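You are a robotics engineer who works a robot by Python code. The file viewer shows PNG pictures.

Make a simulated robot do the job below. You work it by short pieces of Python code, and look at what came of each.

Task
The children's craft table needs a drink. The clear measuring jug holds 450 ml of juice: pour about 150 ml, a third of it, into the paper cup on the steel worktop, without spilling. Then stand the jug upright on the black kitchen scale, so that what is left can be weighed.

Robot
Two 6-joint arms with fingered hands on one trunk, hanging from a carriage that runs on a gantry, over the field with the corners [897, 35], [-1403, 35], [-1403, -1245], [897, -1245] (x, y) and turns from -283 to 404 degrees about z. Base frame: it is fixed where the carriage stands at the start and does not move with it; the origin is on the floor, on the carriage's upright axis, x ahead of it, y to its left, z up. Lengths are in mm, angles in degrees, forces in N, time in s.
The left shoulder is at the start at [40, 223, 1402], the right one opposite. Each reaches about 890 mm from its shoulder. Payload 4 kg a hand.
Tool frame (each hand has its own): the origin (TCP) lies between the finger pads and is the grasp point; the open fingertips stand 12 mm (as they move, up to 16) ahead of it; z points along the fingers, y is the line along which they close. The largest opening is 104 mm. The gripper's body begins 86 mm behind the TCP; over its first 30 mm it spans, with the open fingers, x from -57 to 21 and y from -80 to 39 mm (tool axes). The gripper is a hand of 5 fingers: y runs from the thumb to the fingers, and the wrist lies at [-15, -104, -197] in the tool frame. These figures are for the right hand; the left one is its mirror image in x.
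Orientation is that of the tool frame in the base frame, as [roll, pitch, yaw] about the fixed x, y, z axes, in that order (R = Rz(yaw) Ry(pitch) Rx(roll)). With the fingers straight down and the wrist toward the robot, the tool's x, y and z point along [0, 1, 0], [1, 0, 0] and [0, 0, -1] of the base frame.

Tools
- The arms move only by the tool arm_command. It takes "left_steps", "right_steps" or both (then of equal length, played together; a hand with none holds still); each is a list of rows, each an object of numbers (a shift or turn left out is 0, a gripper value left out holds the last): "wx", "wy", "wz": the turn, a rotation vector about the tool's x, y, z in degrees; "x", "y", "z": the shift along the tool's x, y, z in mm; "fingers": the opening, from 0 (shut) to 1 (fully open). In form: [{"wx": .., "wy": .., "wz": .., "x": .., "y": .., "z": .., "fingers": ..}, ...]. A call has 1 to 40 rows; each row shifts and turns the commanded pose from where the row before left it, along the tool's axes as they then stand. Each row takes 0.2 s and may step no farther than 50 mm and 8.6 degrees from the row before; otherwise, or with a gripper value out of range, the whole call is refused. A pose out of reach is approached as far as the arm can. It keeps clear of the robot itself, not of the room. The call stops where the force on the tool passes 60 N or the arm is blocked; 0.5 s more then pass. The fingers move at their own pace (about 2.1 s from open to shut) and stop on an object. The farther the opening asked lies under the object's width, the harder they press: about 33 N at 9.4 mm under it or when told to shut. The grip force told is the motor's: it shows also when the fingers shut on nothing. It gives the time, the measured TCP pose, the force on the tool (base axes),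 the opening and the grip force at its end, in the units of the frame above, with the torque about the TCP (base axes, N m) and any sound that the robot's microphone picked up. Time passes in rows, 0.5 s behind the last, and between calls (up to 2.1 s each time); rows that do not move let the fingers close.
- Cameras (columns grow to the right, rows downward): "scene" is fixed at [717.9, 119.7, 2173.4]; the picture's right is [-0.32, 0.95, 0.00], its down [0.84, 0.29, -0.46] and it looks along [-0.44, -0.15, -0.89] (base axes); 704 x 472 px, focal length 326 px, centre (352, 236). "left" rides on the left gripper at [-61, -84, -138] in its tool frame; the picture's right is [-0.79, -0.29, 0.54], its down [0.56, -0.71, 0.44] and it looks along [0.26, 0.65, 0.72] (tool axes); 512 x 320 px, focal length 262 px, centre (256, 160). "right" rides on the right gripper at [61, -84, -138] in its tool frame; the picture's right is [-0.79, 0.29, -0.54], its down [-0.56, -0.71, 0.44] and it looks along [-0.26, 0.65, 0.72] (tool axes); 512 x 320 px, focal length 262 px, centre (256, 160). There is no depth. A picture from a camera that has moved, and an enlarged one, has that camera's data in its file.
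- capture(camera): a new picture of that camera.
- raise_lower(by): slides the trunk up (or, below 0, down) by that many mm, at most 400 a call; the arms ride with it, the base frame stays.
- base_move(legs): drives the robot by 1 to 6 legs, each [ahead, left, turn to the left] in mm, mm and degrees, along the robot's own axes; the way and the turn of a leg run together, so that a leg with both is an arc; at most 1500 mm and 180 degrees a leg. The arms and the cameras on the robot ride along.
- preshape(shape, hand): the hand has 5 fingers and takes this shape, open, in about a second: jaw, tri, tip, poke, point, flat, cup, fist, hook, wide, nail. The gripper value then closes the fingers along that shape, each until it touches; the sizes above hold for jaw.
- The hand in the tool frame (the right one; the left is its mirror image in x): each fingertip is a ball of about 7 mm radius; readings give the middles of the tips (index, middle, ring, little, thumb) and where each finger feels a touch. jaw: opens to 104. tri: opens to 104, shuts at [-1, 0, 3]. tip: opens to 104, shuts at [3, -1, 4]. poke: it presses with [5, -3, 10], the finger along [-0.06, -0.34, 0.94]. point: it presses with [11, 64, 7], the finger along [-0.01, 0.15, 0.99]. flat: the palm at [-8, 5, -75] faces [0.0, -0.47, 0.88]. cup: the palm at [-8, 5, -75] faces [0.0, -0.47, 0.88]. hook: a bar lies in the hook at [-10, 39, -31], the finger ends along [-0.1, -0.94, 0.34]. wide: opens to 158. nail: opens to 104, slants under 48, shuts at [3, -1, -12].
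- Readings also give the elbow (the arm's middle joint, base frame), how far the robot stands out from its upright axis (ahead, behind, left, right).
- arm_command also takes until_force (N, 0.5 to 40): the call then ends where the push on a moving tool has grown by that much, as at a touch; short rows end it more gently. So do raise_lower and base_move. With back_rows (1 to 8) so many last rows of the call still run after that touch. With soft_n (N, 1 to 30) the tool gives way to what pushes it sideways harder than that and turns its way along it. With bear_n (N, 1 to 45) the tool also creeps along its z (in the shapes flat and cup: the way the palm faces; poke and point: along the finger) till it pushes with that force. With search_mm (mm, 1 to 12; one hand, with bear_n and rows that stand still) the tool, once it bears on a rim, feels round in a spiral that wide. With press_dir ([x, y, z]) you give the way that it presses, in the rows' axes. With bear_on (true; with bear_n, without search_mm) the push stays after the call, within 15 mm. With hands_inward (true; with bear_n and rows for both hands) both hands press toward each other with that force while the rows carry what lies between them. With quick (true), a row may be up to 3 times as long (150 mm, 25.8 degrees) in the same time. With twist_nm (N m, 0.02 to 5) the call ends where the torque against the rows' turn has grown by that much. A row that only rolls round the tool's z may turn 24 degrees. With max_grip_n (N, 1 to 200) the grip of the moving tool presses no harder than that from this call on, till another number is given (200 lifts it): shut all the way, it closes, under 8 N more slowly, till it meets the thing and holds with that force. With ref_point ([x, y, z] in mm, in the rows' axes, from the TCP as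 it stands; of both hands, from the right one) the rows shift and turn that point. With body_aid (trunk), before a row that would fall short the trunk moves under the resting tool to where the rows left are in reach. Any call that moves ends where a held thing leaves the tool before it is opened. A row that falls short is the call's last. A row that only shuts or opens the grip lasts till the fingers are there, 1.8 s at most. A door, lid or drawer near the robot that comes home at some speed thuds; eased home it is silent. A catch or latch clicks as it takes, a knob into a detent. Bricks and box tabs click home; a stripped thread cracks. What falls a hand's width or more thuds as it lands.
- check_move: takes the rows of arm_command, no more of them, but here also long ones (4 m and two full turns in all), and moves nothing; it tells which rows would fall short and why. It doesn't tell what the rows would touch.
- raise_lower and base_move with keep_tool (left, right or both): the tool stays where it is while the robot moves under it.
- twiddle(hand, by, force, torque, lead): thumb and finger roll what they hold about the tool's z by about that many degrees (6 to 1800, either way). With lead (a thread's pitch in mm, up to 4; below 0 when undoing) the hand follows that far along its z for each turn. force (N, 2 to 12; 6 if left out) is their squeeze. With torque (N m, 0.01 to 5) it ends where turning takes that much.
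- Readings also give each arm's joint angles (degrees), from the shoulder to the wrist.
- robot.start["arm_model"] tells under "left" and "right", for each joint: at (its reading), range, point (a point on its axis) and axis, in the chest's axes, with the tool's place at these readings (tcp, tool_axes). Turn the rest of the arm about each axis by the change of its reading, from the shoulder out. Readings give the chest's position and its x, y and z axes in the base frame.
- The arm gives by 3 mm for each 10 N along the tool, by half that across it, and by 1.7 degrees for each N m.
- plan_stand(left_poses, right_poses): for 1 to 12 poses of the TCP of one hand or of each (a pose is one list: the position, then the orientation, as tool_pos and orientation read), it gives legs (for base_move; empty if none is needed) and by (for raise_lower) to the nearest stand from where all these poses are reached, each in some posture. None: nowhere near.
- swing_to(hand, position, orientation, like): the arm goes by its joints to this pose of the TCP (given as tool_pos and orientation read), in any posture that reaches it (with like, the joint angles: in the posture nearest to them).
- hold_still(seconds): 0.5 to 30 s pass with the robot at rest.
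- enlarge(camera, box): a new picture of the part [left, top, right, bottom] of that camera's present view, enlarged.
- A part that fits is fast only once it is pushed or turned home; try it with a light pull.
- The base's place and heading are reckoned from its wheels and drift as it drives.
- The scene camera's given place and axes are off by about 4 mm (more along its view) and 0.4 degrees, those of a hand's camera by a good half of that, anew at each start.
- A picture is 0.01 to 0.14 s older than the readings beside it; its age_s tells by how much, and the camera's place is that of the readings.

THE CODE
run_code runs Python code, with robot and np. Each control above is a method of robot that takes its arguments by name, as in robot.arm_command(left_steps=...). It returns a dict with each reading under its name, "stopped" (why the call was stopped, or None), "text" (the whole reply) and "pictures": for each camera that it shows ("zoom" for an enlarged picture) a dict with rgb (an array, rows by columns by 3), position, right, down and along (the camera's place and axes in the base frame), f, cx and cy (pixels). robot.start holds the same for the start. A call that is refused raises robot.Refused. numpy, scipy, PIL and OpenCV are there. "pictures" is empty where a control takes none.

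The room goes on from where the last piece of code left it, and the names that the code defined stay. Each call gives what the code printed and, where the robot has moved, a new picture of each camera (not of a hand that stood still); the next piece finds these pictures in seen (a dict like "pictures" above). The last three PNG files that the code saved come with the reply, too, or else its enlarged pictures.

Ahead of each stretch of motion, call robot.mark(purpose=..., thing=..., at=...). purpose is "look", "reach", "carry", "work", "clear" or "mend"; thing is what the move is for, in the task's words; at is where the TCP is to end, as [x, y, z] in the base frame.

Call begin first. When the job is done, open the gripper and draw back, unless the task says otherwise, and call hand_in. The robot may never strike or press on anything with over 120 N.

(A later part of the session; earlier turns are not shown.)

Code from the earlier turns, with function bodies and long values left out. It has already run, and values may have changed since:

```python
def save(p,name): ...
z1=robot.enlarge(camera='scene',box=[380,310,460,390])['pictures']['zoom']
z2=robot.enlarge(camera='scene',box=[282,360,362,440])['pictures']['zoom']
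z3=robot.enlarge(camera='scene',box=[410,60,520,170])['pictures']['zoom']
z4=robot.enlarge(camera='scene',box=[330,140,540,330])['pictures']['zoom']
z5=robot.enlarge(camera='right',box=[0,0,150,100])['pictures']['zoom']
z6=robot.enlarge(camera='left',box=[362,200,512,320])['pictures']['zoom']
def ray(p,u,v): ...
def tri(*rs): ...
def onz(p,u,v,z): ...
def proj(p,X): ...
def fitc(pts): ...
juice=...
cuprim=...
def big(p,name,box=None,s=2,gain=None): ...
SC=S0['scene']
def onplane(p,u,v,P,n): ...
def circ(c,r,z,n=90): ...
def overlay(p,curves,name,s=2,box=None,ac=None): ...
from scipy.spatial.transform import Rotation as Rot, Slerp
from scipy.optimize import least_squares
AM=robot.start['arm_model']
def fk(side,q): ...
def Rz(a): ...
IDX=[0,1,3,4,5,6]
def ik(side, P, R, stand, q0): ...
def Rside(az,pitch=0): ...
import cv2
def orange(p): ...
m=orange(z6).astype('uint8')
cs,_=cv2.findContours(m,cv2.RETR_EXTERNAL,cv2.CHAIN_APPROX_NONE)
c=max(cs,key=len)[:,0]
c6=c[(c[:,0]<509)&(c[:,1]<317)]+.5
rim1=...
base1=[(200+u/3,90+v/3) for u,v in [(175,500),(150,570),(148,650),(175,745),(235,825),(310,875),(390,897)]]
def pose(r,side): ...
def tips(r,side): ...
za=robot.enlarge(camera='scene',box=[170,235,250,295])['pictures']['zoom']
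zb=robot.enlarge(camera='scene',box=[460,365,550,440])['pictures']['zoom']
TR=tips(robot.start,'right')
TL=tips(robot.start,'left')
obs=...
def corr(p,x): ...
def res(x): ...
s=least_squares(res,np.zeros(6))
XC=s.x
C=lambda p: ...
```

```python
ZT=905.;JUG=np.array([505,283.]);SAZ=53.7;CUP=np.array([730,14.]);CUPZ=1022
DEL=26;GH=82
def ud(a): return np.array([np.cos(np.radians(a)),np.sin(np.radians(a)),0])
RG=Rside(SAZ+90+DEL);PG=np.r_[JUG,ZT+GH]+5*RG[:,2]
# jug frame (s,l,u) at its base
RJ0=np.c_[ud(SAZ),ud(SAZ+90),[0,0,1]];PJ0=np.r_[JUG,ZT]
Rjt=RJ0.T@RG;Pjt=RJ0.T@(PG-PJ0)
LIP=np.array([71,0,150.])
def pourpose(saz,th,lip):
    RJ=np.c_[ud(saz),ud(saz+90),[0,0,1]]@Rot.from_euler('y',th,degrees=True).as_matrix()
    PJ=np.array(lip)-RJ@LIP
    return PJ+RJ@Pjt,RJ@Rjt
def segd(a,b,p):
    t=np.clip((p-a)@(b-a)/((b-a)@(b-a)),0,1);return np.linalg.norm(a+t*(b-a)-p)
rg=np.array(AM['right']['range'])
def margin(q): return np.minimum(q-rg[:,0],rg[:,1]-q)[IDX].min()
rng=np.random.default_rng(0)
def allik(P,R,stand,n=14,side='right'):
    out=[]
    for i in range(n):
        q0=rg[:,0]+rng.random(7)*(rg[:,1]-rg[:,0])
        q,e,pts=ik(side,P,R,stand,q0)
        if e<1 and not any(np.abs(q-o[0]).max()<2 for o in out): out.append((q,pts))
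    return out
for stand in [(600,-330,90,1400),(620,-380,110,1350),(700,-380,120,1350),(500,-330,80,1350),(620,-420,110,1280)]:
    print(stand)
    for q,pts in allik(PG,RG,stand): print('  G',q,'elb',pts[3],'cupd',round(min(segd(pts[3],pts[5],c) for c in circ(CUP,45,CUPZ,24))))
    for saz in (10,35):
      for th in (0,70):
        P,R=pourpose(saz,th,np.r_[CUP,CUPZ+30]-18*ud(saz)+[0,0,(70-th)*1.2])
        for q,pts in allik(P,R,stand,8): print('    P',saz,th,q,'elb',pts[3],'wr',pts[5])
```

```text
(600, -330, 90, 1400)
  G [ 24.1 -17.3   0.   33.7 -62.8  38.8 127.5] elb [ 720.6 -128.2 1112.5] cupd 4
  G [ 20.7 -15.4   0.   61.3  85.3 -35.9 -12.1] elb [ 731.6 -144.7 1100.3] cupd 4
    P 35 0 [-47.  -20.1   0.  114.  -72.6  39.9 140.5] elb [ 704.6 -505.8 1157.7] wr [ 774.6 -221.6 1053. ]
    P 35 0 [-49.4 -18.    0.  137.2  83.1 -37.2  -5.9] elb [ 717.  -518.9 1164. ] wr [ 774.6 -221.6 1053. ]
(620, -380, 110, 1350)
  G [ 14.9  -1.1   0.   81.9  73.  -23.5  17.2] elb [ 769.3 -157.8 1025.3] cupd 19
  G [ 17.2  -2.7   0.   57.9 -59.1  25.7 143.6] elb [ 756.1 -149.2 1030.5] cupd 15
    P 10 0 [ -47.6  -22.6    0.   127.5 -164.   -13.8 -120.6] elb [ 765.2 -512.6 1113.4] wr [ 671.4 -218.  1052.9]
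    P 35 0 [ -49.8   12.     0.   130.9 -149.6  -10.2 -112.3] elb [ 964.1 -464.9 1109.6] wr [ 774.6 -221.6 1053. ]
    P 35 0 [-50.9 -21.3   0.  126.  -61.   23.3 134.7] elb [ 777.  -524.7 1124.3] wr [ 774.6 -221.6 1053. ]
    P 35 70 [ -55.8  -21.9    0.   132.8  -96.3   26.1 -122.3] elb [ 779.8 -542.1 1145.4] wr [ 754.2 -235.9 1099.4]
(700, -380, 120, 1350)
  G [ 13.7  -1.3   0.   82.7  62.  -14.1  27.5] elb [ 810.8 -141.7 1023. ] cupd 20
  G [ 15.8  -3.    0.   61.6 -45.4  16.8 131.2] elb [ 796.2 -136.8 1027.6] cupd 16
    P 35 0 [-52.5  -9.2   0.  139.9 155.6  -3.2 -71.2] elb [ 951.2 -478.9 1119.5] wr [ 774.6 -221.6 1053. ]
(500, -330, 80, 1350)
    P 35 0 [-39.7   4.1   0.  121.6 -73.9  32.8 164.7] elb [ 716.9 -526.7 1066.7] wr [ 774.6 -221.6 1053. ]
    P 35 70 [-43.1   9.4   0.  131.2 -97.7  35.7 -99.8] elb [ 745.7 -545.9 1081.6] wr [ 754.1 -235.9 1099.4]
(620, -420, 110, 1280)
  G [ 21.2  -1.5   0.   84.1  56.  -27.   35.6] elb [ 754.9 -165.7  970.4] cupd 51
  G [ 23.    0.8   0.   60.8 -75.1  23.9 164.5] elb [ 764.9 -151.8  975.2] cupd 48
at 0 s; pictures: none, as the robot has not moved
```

```python
import time
CR=np.vstack([circ(CUP,45,CUPZ,16)])
def cupclear(pts): return min(segd(pts[3],pts[5],c) for c in CR)
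t0=time.time();resl=[]
seeds=[np.array(s,float) for s in ([20,10,0,70,70,-30,10],[20,10,0,60,-60,30,130],[30,50,0,90,90,-50,0],[0,80,0,100,60,-40,60])]
for h in (20,45,70,90,110,135,160):
  for cz in (1400,1500):
    for sx in (450,550,650,750,850,950):
      for sy in (-300,-180,-60):
        b=np.array([sx,sy,0])-Rz(h)@np.array([40,-223,0])
        if b[1]>35 or b[0]>897: continue
        if np.linalg.norm(np.array([sx-676,sy-148,cz-972]))>670: continue
        st=(b[0],b[1],h,cz)
        for s0 in seeds[:2]:
            q,e,pts=ik('right',PG,RG,st,s0)
            if e<1: resl.append((round(cupclear(pts)),np.round(st),q,pts[3],margin(q)))
print(time.time()-t0)
resl.sort(key=lambda r:-r[0])
for r in resl[:70]: print(r[0],r[1],r[2],r[3],round(r[4]))
```

```text
10.907330513000488
89 [ 264.  -51.   45. 1400.] [  9.   -9.6   0.   79.9  80.6 -86.   -0.9] [ 468.2  -81.1 1069.6] 13
88 [ 364.  -51.   45. 1400.] [ -2.6 -22.    0.   89.3  68.1 -87.4  -3.2] [ 470.2  -77.7 1079.9] 1
85 [ 264.  -51.   45. 1400.] [ 11.4  -7.5   0.   53.7 -95.1  83.5 155.2] [ 486.7  -79.8 1071.5] 15
81 [ 364.  -51.   45. 1400.] [  -0.5  -16.5    0.    64.8 -104.    81.   155.1] [ 500.4  -91.5 1069.8] 7
80 [ 264.  -51.   45. 1500.] [ 22.9  -6.7   0.   39.2  86.9 -82.8 -27.8] [ 535.5  -38.1 1196.9] 16
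79 [ 321. -366.  135. 1500.] [  1.1  30.9   0.   11.6   1.5  76.1 120.5] [ 549.8  -29.8 1205.4] 10
78 [ 227.  -21.   70. 1500.] [  1.   11.9   0.   43.7 -62.5  79.1 134.8] [ 528.9  -50.6 1163.8] 35
77 [ 436.   16.   20. 1500.] [   2.3  -23.     0.    30.8 -120.7   84.3  129.3] [ 544.1  -39.1 1184.7] 0
76 [ 511. -283.  160. 1400.] [-61.3  42.1   0.  107.   81.1  60.8  57.3] [ 825.7   85.1 1250.9] 5
76 [ 511. -283.  160. 1400.] [-61.3  42.1   0.  107.   81.1  60.8  57.3] [ 825.7   85.1 1250.9] 5
74 [ 364.  -51.   45. 1500.] [  7.6 -15.4   0.   58.6  77.7 -79.9 -23. ] [ 537.8  -63.2 1175.2] 8
72 [ 254. -294.  110. 1500.] [ 12.8  34.6   0.   24.9 152.7 -70.6 -42.3] [ 602.4  -26.6 1230.6] 11
72 [ 611. -283.  160. 1400.] [-48.6  39.1   0.  111.   89.9  51.   41.7] [ 893.7   82.5 1201. ] 17
72 [ 611. -283.  160. 1400.] [-48.6  39.1   0.  111.   89.9  51.   41.7] [ 893.7   82.5 1201. ] 17
71 [ 227. -141.   70. 1500.] [ 22.8  10.9   0.   37.8 110.  -74.7 -29.7] [ 565.4  -53.2 1200.1] 34
70 [ 264. -171.   45. 1400.] [ 33.  -15.1   0.   41.4  80.5 -76.5 -14.8] [ 532.4  -90.9 1137.7] 8
70 [ 364.  -51.   45. 1500.] [ 11.2 -13.2   0.   29.6 -94.8  77.  131.1] [ 561.4  -57.4 1177.3] 10
70 [ 227. -141.   70. 1400.] [ 10.6   9.2   0.   54.3 -70.8  70.6 153.8] [ 533.3 -112.  1071.7] 18
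70 [ 227.  -21.   70. 1400.] [ -9.   16.3   0.   74.  -62.6  69.7 154. ] [ 533.5 -113.6 1069.2] 18
69 [ 411. -403.  160. 1500.] [-24.   31.9   0.   29.6  38.2  69.8 111.2] [ 597.8  -40.4 1220.8] 28
69 [ 411. -403.  160. 1500.] [-24.   31.9   0.   29.6  38.2  69.8 111.2] [ 597.8  -40.4 1220.8] 28
69 [ 411. -283.  160. 1500.] [-46.1  25.7   0.   66.3  49.3  65.6  88.9] [ 691.1   11.  1263.1] 20
68 [ 227. -220.   90. 1500.] [ 19.1  24.    0.   33.3 130.4 -70.4 -35. ] [ 590.1  -48.5 1213. ] 31
68 [ 227. -100.   90. 1500.] [ -6.2  19.2   0.   46.6 -40.5  71.  130.1] [ 563.3  -65.1 1173.7] 42
67 [ 411. -403.  160. 1400.] [-59.5  49.8   0.   79.7  75.9  65.3  86.1] [ 705.3    6.9 1261.4] 6
67 [ 411. -403.  160. 1400.] [-59.5  49.8   0.   79.7  75.9  65.3  86.1] [ 705.3    6.9 1261.4] 6
66 [ 227.  -21.   70. 1500.] [ -1.6  18.3   0.   68.2 117.7 -71.5 -23.5] [ 558.8  -77.1 1172.6] 41
66 [ 711. -283.  160. 1400.] [-33.3  32.4   0.  109.6  98.3  41.   25.2] [ 939.1   67.7 1140.6] 33
66 [ 711. -283.  160. 1400.] [-33.3  32.4   0.  109.6  98.3  41.   25.2] [ 939.1   67.7 1140.6] 33
65 [ 327.  -21.   70. 1500.] [ -7.2   2.9   0.   55.5 -68.9  71.5 135.5] [ 561.9  -78.2 1155.3] 26
64 [ 321. -486.  135. 1400.] [ 10.2  41.1   0.   13.4  -5.3  67.5 132.6] [ 556.7  -86.5 1150.3] 11
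64 [ 321. -486.  135. 1400.] [ 10.2  41.1   0.   13.4  -5.3  67.5 132.6] [ 556.7  -86.5 1150.3] 11
63 [ 511. -403.  160. 1400.] [-53.3  52.6   0.   90.2  85.5  57.9  70.9] [ 784.1   25.7 1250.9] 13
63 [ 511. -403.  160. 1400.] [-53.3  52.6   0.   90.2  85.5  57.9  70.9] [ 784.1   25.7 1250.9] 13
63 [ 811. -283.  160. 1400.] [-17.4  24.    0.  102.9 104.4  33.   10.2] [ 959.1   49.3 1091.1] 41
63 [ 811. -283.  160. 1400.] [-17.4  24.    0.  102.9 104.4  33.   10.2] [ 959.1   49.3 1091.1] 41
62 [ 327. -141.   70. 1500.] [ 14.1  -1.4   0.   30.2 -70.3  70.2 130.5] [ 580.7  -71.  1173.7] 22
61 [ 464.  -51.   45. 1500.] [   0.8  -20.6    0.    36.9 -100.9   72.2  129.1] [ 589.1  -69.7 1178.4] 2
61 [ 327.  -21.   70. 1400.] [-15.2   4.9   0.   82.7 -74.   65.5 155.2] [ 557.  -127.3 1061.3] 17
61 [ 511. -283.  160. 1500.] [-41.9  24.8   0.   78.6  54.8  54.5  75.3] [ 774.1   12.2 1247.3] 24
61 [ 511. -283.  160. 1500.] [-41.9  24.8   0.   78.6  54.8  54.5  75.3] [ 774.1   12.2 1247.3] 24
60 [ 227. -261.   70. 1400.] [ 34.6   6.4   0.   41.3 101.1 -68.3 -15. ] [ 561.2 -107.2 1135.8] 29
60 [ 227. -141.   70. 1400.] [  8.3  13.7   0.   79.7 104.3 -65.1  -1.9] [ 553.1 -134.5 1073.5] 37
59 [ 364. -171.   45. 1400.] [  21.7  -21.4    0.    31.3 -100.1   69.9  144.3] [ 564.7 -107.5 1113.6] 2
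58 [ 327. -141.   70. 1400.] [  3.4  -0.6   0.   64.7 -79.6  64.6 155.6] [ 564.  -131.  1058.4] 16
58 [ 427.  -21.   70. 1400.] [-22.7 -10.    0.  110.9  81.7 -66.2  -2.3] [ 558.9 -136.4 1075.7] 13
58 [ 254. -174.  110. 1500.] [-16.8  24.6   0.   51.6 -15.5  63.8 121.2] [ 605.6  -68.8 1191.8] 48
57 [ 321. -246.  135. 1500.] [-32.6  27.8   0.   60.   19.3  59.9 104.2] [ 661.2  -44.4 1227.1] 33
56 [ 327. -141.   70. 1400.] [  1.3   0.9   0.   90.2  90.1 -62.7   1.7] [ 567.8 -146.1 1056.7] 24
56 [ 611. -403.  160. 1400.] [-40.7  50.    0.   94.3  92.3  47.7  56. ] [ 854.1   26.2 1212.5] 25
56 [ 611. -403.  160. 1400.] [-40.7  50.    0.   94.3  92.3  47.7  56. ] [ 854.1   26.2 1212.5] 25
55 [ 427.  -21.   70. 1400.] [-20.7  -8.7   0.   86.3 -86.6  64.8 152.8] [ 569.7 -128.8 1071.2] 14
55 [ 327.  -21.   70. 1500.] [ -9.5   7.8   0.   80.5 107.1 -65.5 -20.8] [ 584.9 -100.7 1158.8] 31
55 [ 427.  -21.   70. 1500.] [-12.6  -7.4   0.   59.8 -76.6  66.8 132.7] [ 593.1  -87.1 1160.4] 16
55 [ 227. -100.   90. 1500.] [ -8.1  29.8   0.   64.1 142.6 -62.1 -34.6] [ 621.   -72.2 1200.1] 21
55 [ 327. -220.   90. 1500.] [ 11.9   8.3   0.   32.3 -50.1  64.6 128.4] [ 599.6  -80.4 1173. ] 30
54 [ 327. -141.   70. 1500.] [ 10.6   1.9   0.   58.6 101.9 -65.6 -22.9] [ 592.5  -96.7 1167.5] 25
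53 [ 427. -141.   70. 1400.] [ -4.1 -14.3   0.   94.   75.8 -63.7  -0.3] [ 572.2 -144.9 1065.3] 9
53 [ 321. -246.  135. 1400.] [-55.5  44.4   0.   95.   50.   52.2  83.7] [ 751.4  -20.9 1235.8] 11
52 [ 227. -340.   90. 1400.] [ 31.4  23.4   0.   38.8 119.5 -62.8 -18.6] [ 586.9 -109.7 1146.3] 37
52 [ 611. -283.  160. 1500.] [-33.2  21.9   0.   83.7  59.3  44.9  63.1] [ 834.4    9.7 1216.4] 33
52 [ 611. -283.  160. 1500.] [-33.2  21.9   0.   83.7  59.3  44.9  63.1] [ 834.4    9.7 1216.4] 33
51 [ 227. -220.   90. 1400.] [  3.7  21.9   0.   56.7 -48.2  60.1 148.4] [ 578.6 -129.1 1083.5] 24
50 [ 227.  -21.   70. 1400.] [-10.9  25.2   0.   96.5 117.7 -60.   -5.8] [ 577.6 -137.7 1088.6] 46
50 [ 327.  -21.   70. 1400.] [-17.2   9.7   0.  107.   99.6 -59.9  -0.6] [ 580.1 -147.1 1067.1] 33
50 [ 427.  -21.   70. 1500.] [-14.9  -5.2   0.   85.5  94.6 -63.9 -21.7] [ 600.8 -104.6 1161. ] 18
50 [ 327. -100.   90. 1500.] [-10.7   9.7   0.   57.9 -47.3  61.4 130.1] [ 608.2  -93.2 1161.2] 33
50 [ 254. -414.  110. 1400.] [ 23.8  38.9   0.   32.8 142.  -60.2 -25.9] [ 606.7  -98.4 1167.4] 22
50 [ 411. -523.  160. 1400.] [-27.7  46.7   0.   35.   45.   60.5 118.6] [ 613.6  -93.  1177.1] 33
50 [ 411. -523.  160. 1400.] [-27.7  46.7   0.   35.   45.   60.5 118.6] [ 613.6  -93.  1177.1] 33
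at 0 s; pictures: none, as the robot has not moved
```

```python
def fk2(side,q):
    m=AM[side];R=np.eye(3);t=np.zeros(3);pts=[];axs=[]
    for i in range(7):
        p=np.array(m['point'][i]);pts.append(R@p+t)
        a=np.array(m['axis'][i]);axs.append(R@a)
        if np.linalg.norm(a)<.5: continue
        Ri=Rot.from_rotvec(a/np.linalg.norm(a)*np.radians(q[i]-m['at'][i])).as_matrix()
        t=R@(p-Ri@p)+t;R=R@Ri
    return np.array(pts),np.array(axs)
def links(side,q,stand):
    pts,axs=fk2(side,q)
    w=pts[4]+axs[4]*((pts[5]-pts[4])@axs[4])
    L=np.array([pts[1],pts[3],pts[4],w,pts[5],pts[6]])
    return L@Rz(stand[2]).T+np.array([stand[0],stand[1],stand[3]])
st0=(-0.4,-0.7,0,1402.8)
Lr=links('right',AM['right']['at'],st0);Ll=links('left',AM['left']['at'],st0)
print(Lr,Ll)
def poly(L): return np.vstack([np.linspace(a,b,20) for a,b in zip(L[:-1],L[1:])])
zc=C(robot.enlarge(camera='scene',box=[130,60,340,290])['pictures']['zoom'])
zd=C(robot.enlarge(camera='scene',box=[400,230,620,440])['pictures']['zoom'])
overlay(zc,[poly(Lr)]+[circ(p,50,p[2]) for p in Lr[[1,3,4]]],'o1.png')
overlay(zd,[poly(Ll)]+[circ(p,50,p[2]) for p in Ll[[1,3,4]]],'o2.png')
```

```text
[[  39.6 -223.7 1402.8]
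 [ 105.2 -530.5 1547.3]
 [ 193.8 -495.  1507.6]
 [ 336.8 -375.3 1411. ]
 [ 382.1 -401.8 1445.1]
 [ 415.2 -401.8 1401.1]] [[  39.6  222.3 1402.8]
 [ 276.9  384.5 1211.2]
 [ 358.1  391.6 1274.8]
 [ 484.   376.6 1442.3]
 [ 487.7  439.  1445.1]
 [ 520.8  439.  1401.2]]
at 0 s; pictures: o1.png, o2.png
```

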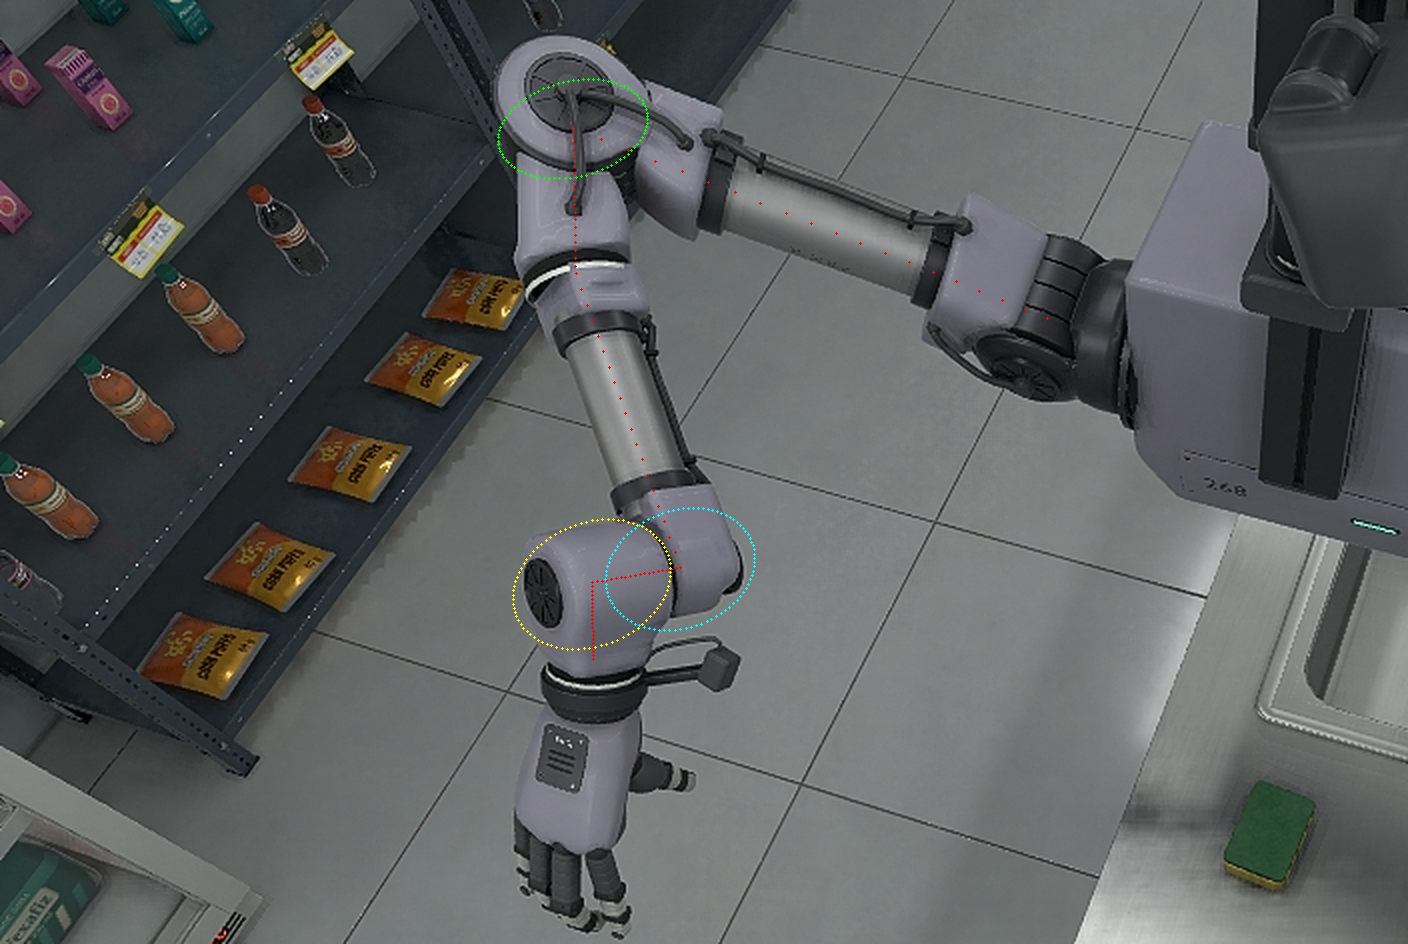

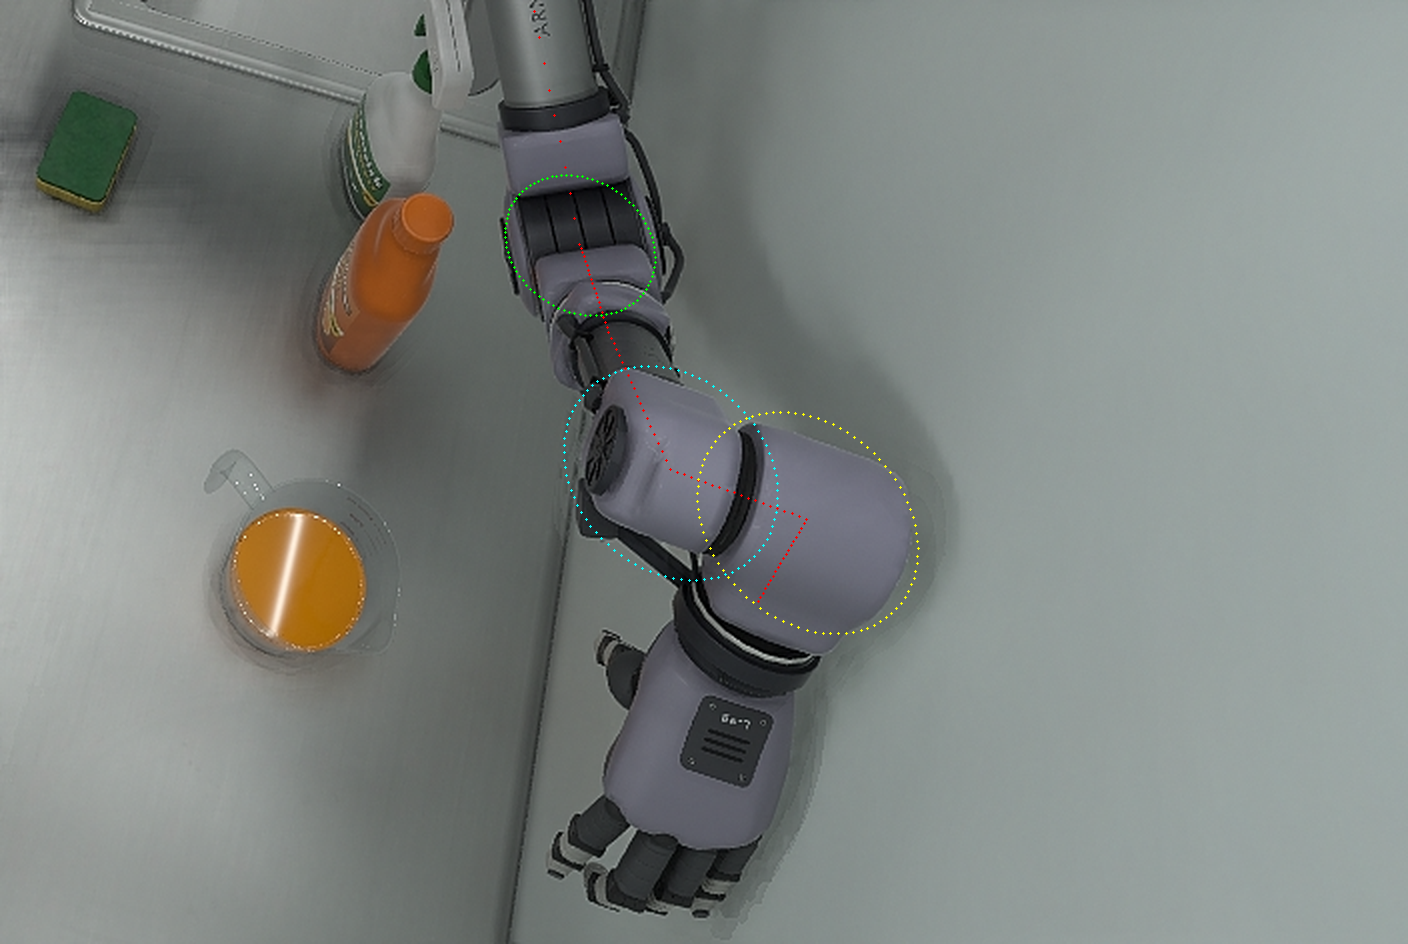

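```python
def clear(L):
    # clearance to cup, to worktop
    P=np.vstack([np.linspace(L[0],L[1],8),np.linspace(L[1],L[2],4),np.linspace(L[2],L[3],10),np.linspace(L[3],L[4],3),np.linspace(L[4],L[5],3)])
    r=np.r_[[35]*7,55,[55,48,42,42],[40,36,33,33,33,33,33,36,40,44],[44,48,52],[52,48,45]]
    dh=np.maximum(np.linalg.norm(P[:,:2]-CUP,axis=1)-46,0);dz=np.maximum(P[:,2]-CUPZ,0)
    dc=(np.hypot(dh,dz)-r).min()
    dy=np.maximum(-130-P[:,1],0);dt=(np.hypot(dy,np.maximum(P[:,2]-ZT,0))-r).min()
    return round(dc),round(dt)
def setgrasp(DEL,pitch,GH=82,dep=3):
    global RG,PG,Rjt,Pjt
    RG=Rside(SAZ+90+DEL,pitch);PG=np.r_[JUG,ZT+GH]+dep*RG[:,2]
    Rjt=RJ0.T@RG;Pjt=RJ0.T@(PG-PJ0)
setgrasp(28,8);print(RG.round(2).tolist(),PG, PG+RG@[-15,-104,-197])
W=PG+RG@[-15,-104,-197]
resl=[];t0=time.time()
for h in (45,60,75,90,105,120,135,150,165):
  for cz in (1400,1480,1560):
    for sx in (450,550,650,750,850,950):
      for sy in (-330,-250,-170,-90):
        b=np.array([sx,sy,0])-Rz(h)@np.array([40,-223,0])
        if b[1]>35 or b[0]>890: continue
        if np.linalg.norm(np.array([sx,sy,cz])-W)>670: continue
        st=(b[0],b[1],h,cz)
        for s0 in seeds[:2]:
            q,e,pts=ik('right',PG,RG,st,s0)
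            if e<1 and margin(q)>8 and q[3]>25:
                L=links('right',q,st);resl.append((clear(L),np.round(st),q,L[1],L[3]))
print(time.time()-t0)
resl.sort(key=lambda r:-min(r[0][0],r[0][1]*2))
for r in resl[:60]: print(*r)
```

```text
[[-0.14, 0.14, -0.98], [0.02, 0.99, 0.14], [0.99, 0.0, -0.14]] [502.1 283.4 986.6] [682.2 152.1 999.1]
22.137377977371216
(48, 42) [ 264. -121.   45. 1400.] [ 20.2 -15.    0.   67.6  69.7 -83.6  -5.6] [ 488.5  -85.7 1098.6] [ 678.1  157.2 1061.3]
(48, 42) [ 264.  -41.   45. 1400.] [  8.  -10.2   0.   86.   73.4 -89.2  -0.6] [ 461.4  -72.4 1068.8] [ 674.2  153.3 1061.2]
(48, 42) [ 264.  -41.   45. 1480.] [ 13.8  -7.9   0.   63.5  76.8 -84.6 -16.9] [ 494.8  -58.5 1156.2] [ 686.9  165.6 1060. ]
(48, 42) [ 364.  -41.   45. 1560.] [ 16.1 -13.4   0.   38.9  76.4 -75.6 -38. ] [ 579.8  -27.9 1246.6] [ 702.7  179.7 1051.2]
(48, 42) [ 237. -173.   60. 1400.] [ 21.6  -0.8   0.   68.4  82.6 -74.2  -3. ] [ 523.3 -113.4 1091.3] [ 676.   155.1 1061.3]
(48, 42) [ 237.  -93.   60. 1480.] [ 14.    4.2   0.   63.9  90.6 -75.3 -15.7] [ 527.9  -85.3 1154.3] [ 686.   164.7 1060.2]
(48, 42) [ 237.  -13.   60. 1480.] [  1.1  10.1   0.   79.   96.1 -75.5 -13.2] [ 521.   -88.4 1142. ] [ 684.   162.9 1060.7]
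(48, 42) [ 337. -173.   60. 1480.] [ 19.6  -9.3   0.   54.6  80.2 -68.  -18.9] [ 573.   -98.9 1170.2] [ 688.4  167.  1059.5]
(48, 42) [ 337.  -93.   60. 1480.] [  4.2  -6.5   0.   76.2  79.7 -72.1 -12.8] [ 544.  -102.7 1141.3] [ 683.7  162.6 1060.7]
(48, 42) [ 337.  -13.   60. 1480.] [ -7.8  -1.7   0.   89.6  84.1 -73.7 -11.6] [ 532.9  -99.8 1135.2] [ 682.8  161.7 1060.9]
(48, 42) [ 237.  -13.   60. 1560.] [ 13.4   8.2   0.   45.6  98.3 -79.1 -34.8] [ 546.8  -20.6 1235.8] [ 700.4  177.8 1053. ]
(48, 42) [ 337.  -93.   60. 1560.] [ 17.9  -4.1   0.   39.6  90.4 -70.3 -37. ] [ 595.9  -41.4 1242.7] [ 702.   179.1 1051.8]
(48, 42) [ 337.  -13.   60. 1560.] [  1.2  -0.6   0.   63.2  90.4 -73.  -29.8] [ 565.6  -56.1 1216.6] [ 696.7  174.6 1055.5]
(48, 42) [ 437.  -93.   60. 1560.] [  8.5 -13.3   0.   50.2  82.2 -64.9 -35.2] [ 621.2  -61.6 1233.3] [ 700.7  178.  1052.8]
(48, 42) [ 437.  -13.   60. 1560.] [ -6.3 -10.9   0.   69.1  81.1 -69.4 -31.2] [ 590.1  -63.7 1220.9] [ 697.8  175.5 1054.9]
(48, 42) [ 224. -151.   75. 1480.] [ 11.7  16.2   0.   63.3 105.5 -66.  -17.3] [ 567.7 -101.5 1162.6] [ 687.2  165.9 1059.9]
(48, 42) [ 224.  -71.   75. 1560.] [ 10.9  17.2   0.   44.1 113.5 -73.2 -37.2] [ 572.2  -27.7 1243. ] [ 702.2  179.3 1051.6]
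(48, 42) [ 324. -151.   75. 1560.] [ 18.2   5.4   0.   38.8 104.9 -65.1 -38.2] [ 616.5  -47.6 1243.9] [ 702.8  179.8 1051.1]
(48, 42) [ 324.  -71.   75. 1560.] [  0.5   8.3   0.   62.6 105.6 -63.7 -31.4] [ 606.6  -70.9 1219.8] [ 698.   175.6 1054.8]
(48, 42) [ 424. -151.   75. 1560.] [ 10.8  -4.2   0.   50.2  96.8 -57.6 -35.1] [ 650.1  -72.8 1228.5] [ 700.7  178.  1052.8]
(48, 42) [ 424.  -71.   75. 1560.] [ -4.6  -2.7   0.   69.2  95.3 -58.8 -30.8] [ 635.   -83.4 1215. ] [ 697.5  175.2 1055.1]
(48, 42) [ 524. -151.   75. 1560.] [  9.2 -13.7   0.   48.4  92.2 -51.9 -39.8] [ 693.   -68.4 1234.8] [ 704.   180.8 1050.1]
(48, 42) [ 524.  -71.   75. 1560.] [ -6.9 -13.9   0.   68.   87.1 -55.1 -35. ] [ 667.6  -78.5 1224.7] [ 700.6  177.9 1052.9]
(48, 42) [ 227. -130.   90. 1560.] [  6.8  25.3   0.   41.  130.2 -68.8 -42. ] [ 597.2  -23.3 1254.7] [ 705.5  182.  1048.7]
(48, 42) [ 327. -210.   90. 1560.] [ 16.9  14.7   0.   36.2 120.8 -61.1 -41.7] [ 637.4  -44.4 1250.3] [ 705.2  181.8 1048.9]
(48, 42) [ 327. -130.   90. 1560.] [ -1.8  16.9   0.   60.6 123.2 -55.7 -36.7] [ 650.1  -70.  1230. ] [ 701.8  178.9 1052. ]
(48, 42) [ 427. -210.   90. 1560.] [ 11.3   5.3   0.   48.9 113.1 -51.1 -38.1] [ 681.9  -73.  1230. ] [ 702.8  179.8 1051.1]
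(48, 42) [ 427. -130.   90. 1560.] [ -4.4   5.9   0.   68.2 111.9 -48.8 -34.3] [ 685.4  -86.2 1216.4] [ 700.   177.4 1053.3]
(48, 42) [ 527. -210.   90. 1560.] [ 12.1  -4.4   0.   47.4 108.5 -45.3 -42.1] [ 723.4  -68.6 1230.9] [ 705.5  182.  1048.7]
(48, 42) [ 527. -130.   90. 1560.] [ -4.1  -5.7   0.   67.6 102.6 -44.7 -36.3] [ 715.9  -84.4 1216.3] [ 701.5  178.7 1052.2]
(48, 42) [ 245. -266.  105. 1480.] [ -0.4  37.9   0.   57.2 145.4 -52.4 -32.6] [ 646.9  -88.  1208.3] [ 698.8  176.4 1054.2]
(48, 42) [ 245. -186.  105. 1560.] [  1.2  31.8   0.   36.1 148.3 -67.1 -48.4] [ 615.5   -7.8 1268.2] [ 709.6  185.4 1044.2]
(48, 42) [ 345. -266.  105. 1560.] [ 14.3  23.1   0.   31.4 138.  -59.3 -47.2] [ 652.9  -31.2 1260.9] [ 708.8  184.8 1045.1]
(48, 42) [ 345. -186.  105. 1560.] [ -5.5  24.5   0.   56.7 144.  -50.8 -45.9] [ 687.9  -52.8 1245.5] [ 708.   184.1 1046. ]
(48, 42) [ 445. -266.  105. 1560.] [ 10.3  14.6   0.   45.6 132.1 -46.6 -44.7] [ 710.7  -61.3 1237.8] [ 707.2  183.4 1046.9]
(48, 42) [ 445. -186.  105. 1560.] [ -5.6  14.4   0.   65.2 133.5 -41.3 -43.5] [ 733.6  -70.2 1225.4] [ 706.5  182.8 1047.7]
(48, 42) [ 545. -266.  105. 1560.] [ 13.4   5.2   0.   44.4 127.9 -40.6 -48.4] [ 751.9  -56.8 1233.7] [ 709.6  185.4 1044.2]
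(48, 42) [ 645. -186.  105. 1560.] [  3.6  -6.5   0.   56.4 122.  -33.4 -52.5] [ 798.9  -50.4 1220.7] [ 712.1  187.3 1041. ]
(48, 42) [ 377. -396.  120. 1480.] [  8.2  36.6   0.   46.1 150.6 -44.7 -36.7] [ 693.1  -87.5 1210.9] [ 701.8  178.9 1052. ]
(48, 42) [ 477. -316.  120. 1560.] [  7.7  22.9   0.   40.2 153.3 -45.5 -53.6] [ 729.7  -40.4 1249.9] [ 712.7  187.8 1040.2]
(48, 42) [ 577. -316.  120. 1560.] [ 13.2  14.3   0.   38.9 149.7 -39.5 -57.9] [ 771.1  -35.9 1242.4] [ 715.1  189.6 1036.5]
(48, 42) [ 577. -236.  120. 1560.] [ -2.6  12.2   0.   60.2 151.3 -32.3 -59.1] [ 805.3  -40.8 1222.6] [ 715.8  190.  1035.5]
(48, 42) [ 677. -236.  120. 1560.] [  6.2   2.9   0.   50.8 149.6 -30.7 -66.8] [ 831.3  -23.  1221.7] [ 719.5  192.6 1028.4]
(48, 42) [ 673. -303.  150. 1400.] [-28.7  38.2   0.  110.6 114.9  28.6   8.5] [ 946.1   42.7 1148.5] [ 667.3  146.3 1059.6]
(48, 42) [ 673. -303.  150. 1400.] [-28.7  38.2   0.  110.6 114.9  28.6   8.5] [ 946.1   42.7 1148.5] [ 667.3  146.3 1059.6]
(48, 42) [ 773. -303.  150. 1400.] [-12.9  27.2   0.  102.8 130.   21.9 -16.9] [ 962.4   27.  1095.1] [ 686.9  165.5 1060. ]
(48, 42) [ 873. -303.  150. 1400.] [  1.8  16.5   0.   90.4 135.3  17.9 -33.1] [ 963.5   14.8 1071.2] [ 699.2  176.6 1054. ]
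(48, 42) [ 731. -316.  165. 1400.] [-38.6  47.7   0.  110.5 116.   48.3  21.2] [ 932.6  124.5 1200. ] [ 658.4  136.8 1055. ]
(48, 42) [ 731. -316.  165. 1400.] [-38.6  47.7   0.  110.5 116.   48.3  21.2] [ 932.6  124.5 1200. ] [ 658.4  136.8 1055. ]
(48, 42) [ 831. -396.  165. 1400.] [-15.1  44.3   0.   91.6 123.6  32.1  11.4] [ 946.2   53.3 1154.6] [ 665.2  144.1 1058.9]
(48, 42) [ 831. -396.  165. 1400.] [-15.1  44.3   0.   91.6 123.6  32.1  11.4] [ 946.2   53.3 1154.6] [ 665.2  144.1 1058.9]
(48, 42) [ 831. -316.  165. 1400.] [-20.3  38.3   0.  103.5 124.4  38.8   2.5] [ 968.4   98.9 1136.2] [ 671.9  150.9 1060.8]
(48, 42) [ 831. -316.  165. 1400.] [-20.3  38.3   0.  103.5 124.4  38.8   2.5] [ 968.4   98.9 1136.2] [ 671.9  150.9 1060.8]
(48, 42) [ 831. -316.  165. 1480.] [-13.8  26.    0.   86.5  99.4  30.3  18.2] [ 932.2   44.  1172.5] [ 660.4  139.  1056.4]
(48, 42) [ 831. -316.  165. 1480.] [-13.8  26.    0.   86.5  99.4  30.3  18.2] [ 932.2   44.  1172.5] [ 660.4  139.  1056.4]
(47, 42) [ 337.  -93.   60. 1400.] [ -0.3  -9.3   0.   96.   72.7 -76.2   2.6] [ 516.2 -117.7 1060.2] [ 671.7  150.9 1060.8]
(47, 42) [ 337.  -13.   60. 1400.] [-11.9  -3.2   0.  108.1  78.8 -76.3   3.1] [ 513.  -116.5 1057.6] [ 671.3  150.5 1060.7]
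(47, 42) [ 224.  -71.   75. 1480.] [ -2.5  21.8   0.   78.1 112.1 -63.2 -16.8] [ 577.8 -107.5 1159.6] [ 686.8  165.5 1060. ]
(47, 42) [ 227. -210.   90. 1480.] [  6.9  27.7   0.   61.3 123.3 -57.7 -22.7] [ 610.1 -103.5 1181.2] [ 691.4  169.7 1058.4]
(47, 42) [ 545. -186.  105. 1560.] [ -2.7   3.3   0.   65.5 123.2 -36.  -43.7] [ 765.5  -71.4 1215.4] [ 706.6  182.9 1047.6]
at 0 s; pictures: none, as the robot has not moved
```

```python
def interp(A,B,n):
    s=Slerp([0,1],Rot.from_matrix([A[1],B[1]]))
    return [(A[0]+(B[0]-A[0])*t,s(t).as_matrix()) for t in np.linspace(0,1,n+1)[1:]]
def lipat(saz,th):
    return np.r_[CUP,CUPZ+28]-18*ud(saz)+[0,0,max(0,55-th)*1.6]
def track(poses,st,q):
    out=[]
    for P,R in poses:
        q,e,_=ik('right',P,R,st,q);out.append((q,e,links('right',q,st)))
    return out
resl=[];t0=time.time()
for h in (75,90,105):
  for cz in (1400,1470,1540):
    for bx in (250,350,450,550):
      for by in (-380,-310,-240):
        st=(bx,by,h,cz)
        q,e,_=ik('right',PG,RG,st,seeds[0])
        if e>1 or q[5]>0 or q[3]<25 or margin(q)<8: continue
        cg=clear(links('right',q,st))
        for saz in (-15,5,25):
            up=(PG+[0,0,130],RG);p0=pourpose(saz,0,lipat(saz,0))
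            path=[up]+interp(up,p0,3)+[pourpose(saz,th,lipat(saz,th)) for th in (30,55,75)]
            tr=track(path,st,q)
            if max(t[1] for t in tr)<1:
                resl.append((round(min(margin(t[0]) for t in tr)),round(min(abs(t[0][5]) for t in tr)),cg,st,saz,q,tr[-1][0]))
print(time.time()-t0)
resl.sort(key=lambda r:-r[0])
for r in resl[:50]: print(*r)
```

```text
23.07436466217041
16 10 (48, 42) (250, -240, 75, 1470) -15 [ 29.1   9.4   0.   41.2 100.1 -66.1 -23. ] [-41.3  32.5   0.  128.2 127.2  15.9  60.4]
15 14 (48, 42) (250, -310, 90, 1470) -15 [ 33.2  20.8   0.   27.4 114.8 -64.8 -30.9] [-45.2  38.    0.  128.5 117.2  33.6  77.1]
12 7 (38, 42) (350, -310, 90, 1470) 5 [ 21.   12.    0.   53.6 105.2 -51.5 -18.6] [-51.3  28.6   0.  132.5 101.8  10.3  79.1]
11 4 (45, 42) (350, -380, 105, 1470) -15 [ 22.7  25.2   0.   41.8 124.9 -50.  -27.4] [-43.1  24.    0.  130.9 118.1  41.7  66.1]
9 2 (28, 42) (350, -240, 90, 1470) -15 [  5.7  13.9   0.   74.4 104.  -47.8 -11.8] [-55.1   6.2   0.  135.3  97.5  15.4  69.9]
9 13 (35, 42) (350, -310, 105, 1470) -15 [  4.3  27.9   0.   67.  127.9 -40.6 -21.9] [-54.6  15.8   0.  134.7 102.5  36.7  74.9]
7 2 (40, 42) (350, -240, 75, 1470) -15 [ 19.2  -0.4   0.   58.6  89.5 -58.6 -15.2] [-44.4 -14.4   0.  131.4  52.  -14.8  97.1]
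7 29 (48, 42) (550, -240, 90, 1540) 25 [ 15.6  -6.9   0.   46.7 104.7 -42.6 -39. ] [-55.1  -1.9   0.  119.4 111.5 -32.1  38.7]
6 2 (28, 42) (350, -310, 75, 1400) 25 [ 28.3  -2.9   0.   57.8  82.3 -57.7  -5.3] [-42.8  52.3   0.  137.6 101.8  -8.3  93.9]
4 18 (28, 42) (350, -310, 75, 1400) 5 [ 28.3  -2.9   0.   57.8  82.3 -57.7  -5.3] [-37.7   2.7   0.  140.3  46.1 -31.7 117.5]
4 17 (35, 42) (450, -240, 75, 1470) 25 [ 14.9 -11.3   0.   62.9  79.4 -53.7 -14.6] [-51.4  17.5   0.  134.   94.5 -31.3  72.1]
3 9 (31, 42) (250, -240, 75, 1400) 5 [ 19.7  10.3   0.   69.9  92.6 -63.1  -1.7] [-62.8  73.6   0.  138.6  94.4  35.2 108.2]
3 13 (35, 42) (450, -240, 75, 1470) 5 [ 14.9 -11.3   0.   62.9  79.4 -53.7 -14.6] [-52.6 -12.9   0.  134.6  75.9 -32.5  71.6]
3 20 (31, 42) (550, -310, 90, 1470) 25 [ 20.1  -9.    0.   56.   87.9 -39.3 -18.5] [-51.6 -14.6   0.  134.3  74.  -38.6  71.4]
3 24 (34, 42) (250, -380, 105, 1400) -15 [ 16.   38.3   0.   54.8 129.2 -50.4 -15.3] [-62.8  78.    0.  138.5 128.1  80.4 101.2]
3 6 (48, 42) (450, -310, 105, 1540) -15 [ 16.7  14.6   0.   41.5 128.8 -46.1 -41.4] [-44.1 -20.1   0.  116.3  50.   18.4 100.2]
2 15 (16, 42) (450, -380, 90, 1400) 25 [ 28.2   0.4   0.   58.2  84.9 -44.5  -3.5] [-42.5  12.4   0.  141.9  54.1 -27.  115.8]
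2 12 (45, 42) (350, -380, 105, 1470) 25 [ 22.7  25.2   0.   41.8 124.9 -50.  -27.4] [-64.2  42.9   0.  122.6  49.8  28.  138. ]
1 7 (35, 42) (350, -310, 105, 1470) 5 [  4.3  27.9   0.   67.  127.9 -40.6 -21.9] [-65.1  24.5   0.  132.2  73.8  26.7 105.7]
1 15 (35, 42) (350, -240, 105, 1470) -15 [ -9.   30.5   0.   80.7 135.1 -35.2 -25.5] [-64.8   1.3   0.  134.7  74.7  27.8  94.3]
0 32 (21, 42) (450, -310, 75, 1400) 25 [ 24.2 -14.    0.   61.9  71.7 -52.8  -4. ] [-41.1   3.8   0.  143.7  64.9 -46.6  99.7]
0 21 (24, 42) (550, -240, 90, 1470) 25 [  5.3 -11.7   0.   75.7  78.5 -41.2 -10.8] [-62.9  -8.5   0.  135.1  93.3 -34.8  54.7]
at 0 s; pictures: none, as the robot has not moved
```

```python
def arc_leg(cur,goal):
    th=np.radians(goal[2]-cur[2]);d=(Rz(cur[2]).T@np.r_[np.array(goal[:2])-np.array(cur[:2]),0])[:2]
    if abs(th)<1e-6: return [d[0],d[1],0]
    M=np.array([[np.sin(th),-(1-np.cos(th))],[1-np.cos(th),np.sin(th)]])/th
    a=np.linalg.solve(M,d);return [float(a[0]),float(a[1]),float(np.degrees(th))]
def arc_path(cur,leg,n=30,straight=False):
    out=[]
    for t in np.linspace(0,1,n):
        th=np.radians(leg[2])*t
        if abs(th)<1e-6: d=np.array(leg[:2])*t
        else: d=t*np.array([[np.sin(th),-(1-np.cos(th))],[1-np.cos(th),np.sin(th)]])/th@np.array(leg[:2])
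        w=Rz(cur[2])@np.r_[d,0];out.append((cur[0]+w[0],cur[1]+w[1],cur[2]+leg[2]*t))
    return out
LP=np.array([[668,487,0],[540,490,0],[668,400,0],[277,440,0]]);RP=np.array([[105,-611,0],[565,-450,0],[400,-460,0]])
def sweep(path):
    ly=max((LP@Rz(h).T)[:,1].max()+y for x,y,h in path);ry=max((RP@Rz(h).T)[:,1].max()+y for x,y,h in path)
    rx=max((RP@Rz(h).T)[:,0].max()+x for x,y,h in path);return round(ly),round(ry),round(rx)
for st in [(350,-380,105,1470),(400,-380,105,1470),(350,-330,90,1470),(380,-340,100,1490),(420,-360,105,1490),(330,-360,95,1450),(450,-380,110,1480)]:
    q,e,_=ik('right',PG,RG,st,seeds[0]);leg=arc_leg((2,-2,0),st)
    print(st,q,round(e),clear(links('right',q,st)),np.round(leg),sweep(arc_path((2,-2,0),leg)))
    for dh in (0,-25):
        saz=SAZ+dh;p0=pourpose(saz,0,lipat(saz,0))
        loc=Rz(st[2]).T@(PG-np.array([st[0],st[1],0]));b=p0[0]-Rz(st[2]+dh)@loc;sb=(b[0],b[1],st[2]+dh,st[3])
        tr=track([pourpose(saz,th,lipat(saz,th)) for th in (0,30,55,75)],sb,q)
        print('    B',np.round(sb),[t[0].round().tolist() for t in tr][::3],max(t[1] for t in tr).round(1))
```

```text
(350, -380, 105, 1470) [ 22.7  25.2   0.   41.8 124.9 -50.  -27.4] 0 (45, 42) [-102. -585.  105.] (588, 282, 913)
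    B [ 522. -721.  105. 1470.] [[11.0, 30.0, 0.0, 74.0, 112.0, -37.0, -0.0], [10.0, 31.0, 0.0, 80.0, 105.0, -49.0, 82.0]] 0.0
    B [ 231. -564.   80. 1470.] [[11.0, 30.0, 0.0, 74.0, 112.0, -37.0, -0.0], [10.0, 31.0, 0.0, 80.0, 105.0, -49.0, 82.0]] 0.0
(400, -380, 105, 1470) [ 20.8  20.8   0.   48.9 120.  -44.  -24.1] 0 (39, 42) [ -67. -630.  105.] (577, 282, 963)
    B [ 572. -721.  105. 1470.] [[12.0, 23.0, 0.0, 78.0, 101.0, -35.0, 6.0], [10.0, 24.0, 0.0, 84.0, 95.0, -47.0, 88.0]] 0.0
    B [ 277. -585.   80. 1470.] [[12.0, 23.0, 0.0, 78.0, 101.0, -35.0, 6.0], [10.0, 24.0, 0.0, 84.0, 95.0, -47.0, 88.0]] 0.0
(350, -330, 90, 1470) [ 27.1  11.6   0.   43.8 106.8 -53.2 -23. ] 0 (44, 42) [  16. -531.   90.] (588, 235, 961)
    B [ 522. -671.   90. 1470.] [[18.0, 12.0, 0.0, 75.0, 91.0, -48.0, 4.0], [17.0, 12.0, 0.0, 80.0, 86.0, -62.0, 85.0]] 0.0
    B [ 252. -519.   65. 1470.] [[18.0, 12.0, 0.0, 75.0, 91.0, -48.0, 4.0], [17.0, 12.0, 0.0, 80.0, 86.0, -62.0, 85.0]] 0.0
(380, -340, 100, 1490) [ 19.9  17.8   0.   47.6 118.3 -47.8 -26.9] 0 (43, 42) [ -18. -577.  100.] (589, 295, 963)
    B [ 552. -681.  100. 1490.] [[10.0, 20.0, 0.0, 78.0, 101.0, -39.0, 2.0], [9.0, 20.0, 0.0, 84.0, 94.0, -51.0, 84.0]] 0.0
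    B [ 275. -541.   75. 1490.] [[10.0, 20.0, 0.0, 78.0, 101.0, -39.0, 2.0], [9.0, 20.0, 0.0, 84.0, 94.0, -51.0, 84.0]] 0.0
(420, -360, 105, 1490) [ 18.7  18.5   0.   48.9 121.5 -43.3 -27.9] 0 (41, 42) [ -34. -635.  105.] (579, 302, 983)
    B [ 592. -701.  105. 1490.] [[9.0, 21.0, 0.0, 79.0, 100.0, -34.0, 3.0], [8.0, 21.0, 0.0, 85.0, 93.0, -46.0, 86.0]] 0.0
    B [ 303. -576.   80. 1490.] [[9.0, 21.0, 0.0, 79.0, 100.0, -34.0, 3.0], [8.0, 21.0, 0.0, 85.0, 93.0, -46.0, 86.0]] 0.0
(330, -360, 95, 1450) [ 27.   18.1   0.   45.2 111.  -52.3 -20.1] 0 (41, 42) [ -48. -544.   95.] (587, 242, 930)
    B [ 502. -701.   95. 1450.] [[18.0, 20.0, 0.0, 75.0, 97.0, -46.0, 6.0], [17.0, 21.0, 0.0, 80.0, 93.0, -59.0, 87.0]] 0.0
    B [ 222. -538.   70. 1450.] [[18.0, 20.0, 0.0, 75.0, 97.0, -46.0, 6.0], [17.0, 21.0, 0.0, 80.0, 93.0, -59.0, 87.0]] 0.0
(450, -380, 110, 1480) [ 16.4  20.7   0.   53.4 123.9 -38.1 -26.1] 0 (37, 42) [ -62. -684.  110.] (571, 305, 988)
    B [ 622. -721.  110. 1480.] [[8.0, 23.0, 0.0, 82.0, 99.0, -28.0, 8.0], [7.0, 23.0, 0.0, 87.0, 92.0, -41.0, 90.0]] 0.0
    B [ 322. -606.   85. 1480.] [[8.0, 23.0, 0.0, 82.0, 99.0, -28.0, 8.0], [7.0, 23.0, 0.0, 87.0, 92.0, -41.0, 90.0]] 0.0
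at 0 s; pictures: none, as the robot has not moved
```

```python
print([onplane(C(z4),u,v,(-222,0,0),np.array([1.,0,0])) for u,v in [(490,160),(533,85),(520,50),(480,32),(432,38)]])
stA=(360,-340,90,1480)
q,e,_=ik('right',PG,RG,stA,seeds[0]);print(q,e,clear(links('right',q,stA)))
for mid in [(70,-280,15),(80,-300,20),(120,-330,30),(130,-360,40)]:
    l1=arc_leg((2.2,-2.2,0),mid);l2=arc_leg(mid,stA)
    p1=arc_path((2.2,-2.2,0),l1);p2=arc_path(mid,l2)
    print(mid,np.round(l1),np.round(l2),sweep(p1[3:]),sweep(p2))
```

```text
[array([-222. ,  438.2,  956.8]), array([-222. ,  428.6, 1163. ]), array([-222. ,  383.4, 1227.4]), array([-222. ,  318.9, 1243.9]), array([-222. ,  258.5, 1209.8])]
[ 37.7  10.6   0.   21.8 112.  -57.3 -36.1] 2.6557912709528568e-12 (48, 42)
(70, -280, 15) [  31. -285.   15.] [ 139. -287.   75.] (473, -466, 732) (468, 225, 971)
(80, -300, 20) [  25. -308.   20.] [ 136. -269.   70.] (477, -463, 765) (464, 225, 971)
(120, -330, 30) [  29. -351.   30.] [ 117. -223.   60.] (484, -437, 834) (463, 225, 971)
(130, -360, 40) [  -2. -388.   40.] [ 119. -206.   50.] (498, -342, 852) (452, 225, 971)
at 0 s; pictures: none, as the robot has not moved
```

```python
stA=(360,-290,90,1492)
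q,e,_=ik('right',PG,RG,stA,seeds[0]);print(q,e,clear(links('right',q,stA)))
mid=(110,-335,25)
l1=arc_leg((2.2,-2.2,0),mid);mid2=(290,-370,60);l2=arc_leg(mid,mid2);l3=arc_leg(mid2,stA)
print(np.round([l1,l2,l3]),sweep(arc_path((2.2,-2.2,0),l1)[3:]),sweep(arc_path(mid,l2)),sweep(arc_path(mid2,l3)))
l2b=arc_leg(mid,stA);print(l2b,sweep(arc_path(mid,l2b)))
def brief(r,side='right'):
    print({k:v for k,v in r.items() if k in('stopped','clock','robot x, y, heading','chest position') or k.startswith(side)})
    if r['stopped']: print(r['text'])
robot.mark(purpose='reach',thing='measuring jug',at=PG.tolist())
r=robot.raise_lower(by=90);brief(r)
legs=[l1,l2b] if sweep(arc_path(mid,l2b))[0]<470 else [l1,l2,l3]
r=robot.base_move(legs=[[float(v) for v in l] for l in legs]);print(r['text'])
```

```text
[ 19.1  11.2   0.   52.1 107.5 -51.6 -23. ] 5.37424117213426e-13 (43, 42)
[[  33. -351.   25.]
 [ 111. -150.   35.]
 [  96.  -47.   30.]] (478, -462, 812) (455, -106, 962) (453, 275, 971)
[181.87491722937435, -197.06853471644447, 65.0] (476, 275, 971)
{'stopped': None, 'clock': 1.7, 'right_tool_pos': [487.2, -385.5, 1335.8], 'right_orientation': [179.9, 0.0, 90.1], 'right_ft_force': [-0.2, 0.3, -0.6], 'right_moment': [0.01, -0.02, -0.01], 'right_grip_width': 103.7, 'right_grip_force': 0.0, 'right_shape': 'jaw', 'right_fingertips': [[10.7, 57.9, 2.5], [-9.6, 59.0, 4.9], [-30.9, 59.0, -0.4], [-54.9, 54.6, -18.4], [0.1, -59.0, 2.6]], 'right_joint angles': [-13.3, 117.1, 0.0, 129.7, 64.8, -39.0, 64.8], 'right_elbow': [104.0, -528.6, 1634.7], 'robot x, y, heading': [2.2, -2.2, -0.0], 'chest position': [1.5, 1.2, 1490.8]}
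clock: 7.3
left_tool_pos: [-65.7, 309.4, 1336.4]
left_orientation: [180.0, 0.1, 179.8]
left_ft_force: [-0.2, 0.5, -0.5]
left_moment: [0.03, 0.01, 0.01]
left_grip_width: 103.6
left_grip_force: 0.1
left_shape: jaw
left_fingertips: [[-11.5, 58.5, 3.0], [10.2, 59.3, 4.0], [30.9, 59.3, 0.1], [54.8, 54.6, -17.7], [-0.4, -59.2, 2.4]]
left_joint angles: [45.6, 28.1, 0.0, 98.7, 29.0, -106.3, 4.3]
left_elbow: [-27.8, -3.4, 1302.5]
right_tool_pos: [743.8, 200.9, 1336.8]
right_orientation: [179.9, -0.1, 179.8]
right_ft_force: [0.1, 0.2, 0.0]
right_moment: [0.02, -0.01, -0.02]
right_grip_width: 103.9
right_grip_force: 0.0
right_shape: jaw
right_fingertips: [[10.7, 57.9, 2.5], [-9.6, 59.0, 4.9], [-30.9, 59.0, -0.4], [-54.9, 54.6, -18.4], [0.1, -59.0, 2.6]]
right_joint angles: [-13.2, 117.1, 0.0, 129.7, 64.9, -38.9, 64.7]
right_elbow: [885.2, -179.8, 1635.0]
trunk travel left (down, up): [-663.0, 137.0]
robot x, y, heading: [355.4, -281.8, 90.0]
stands out: [668.0, 94.0, 487.0, 611.0]
chest position: [356.7, -284.5, 1491.1]
chest axes: [[0.0032, 1.0, 0.0], [-1.0, 0.0032, -0.0001], [-0.0001, 0.0, 1.0]]
at 7 s; pictures: scene, right, left
```

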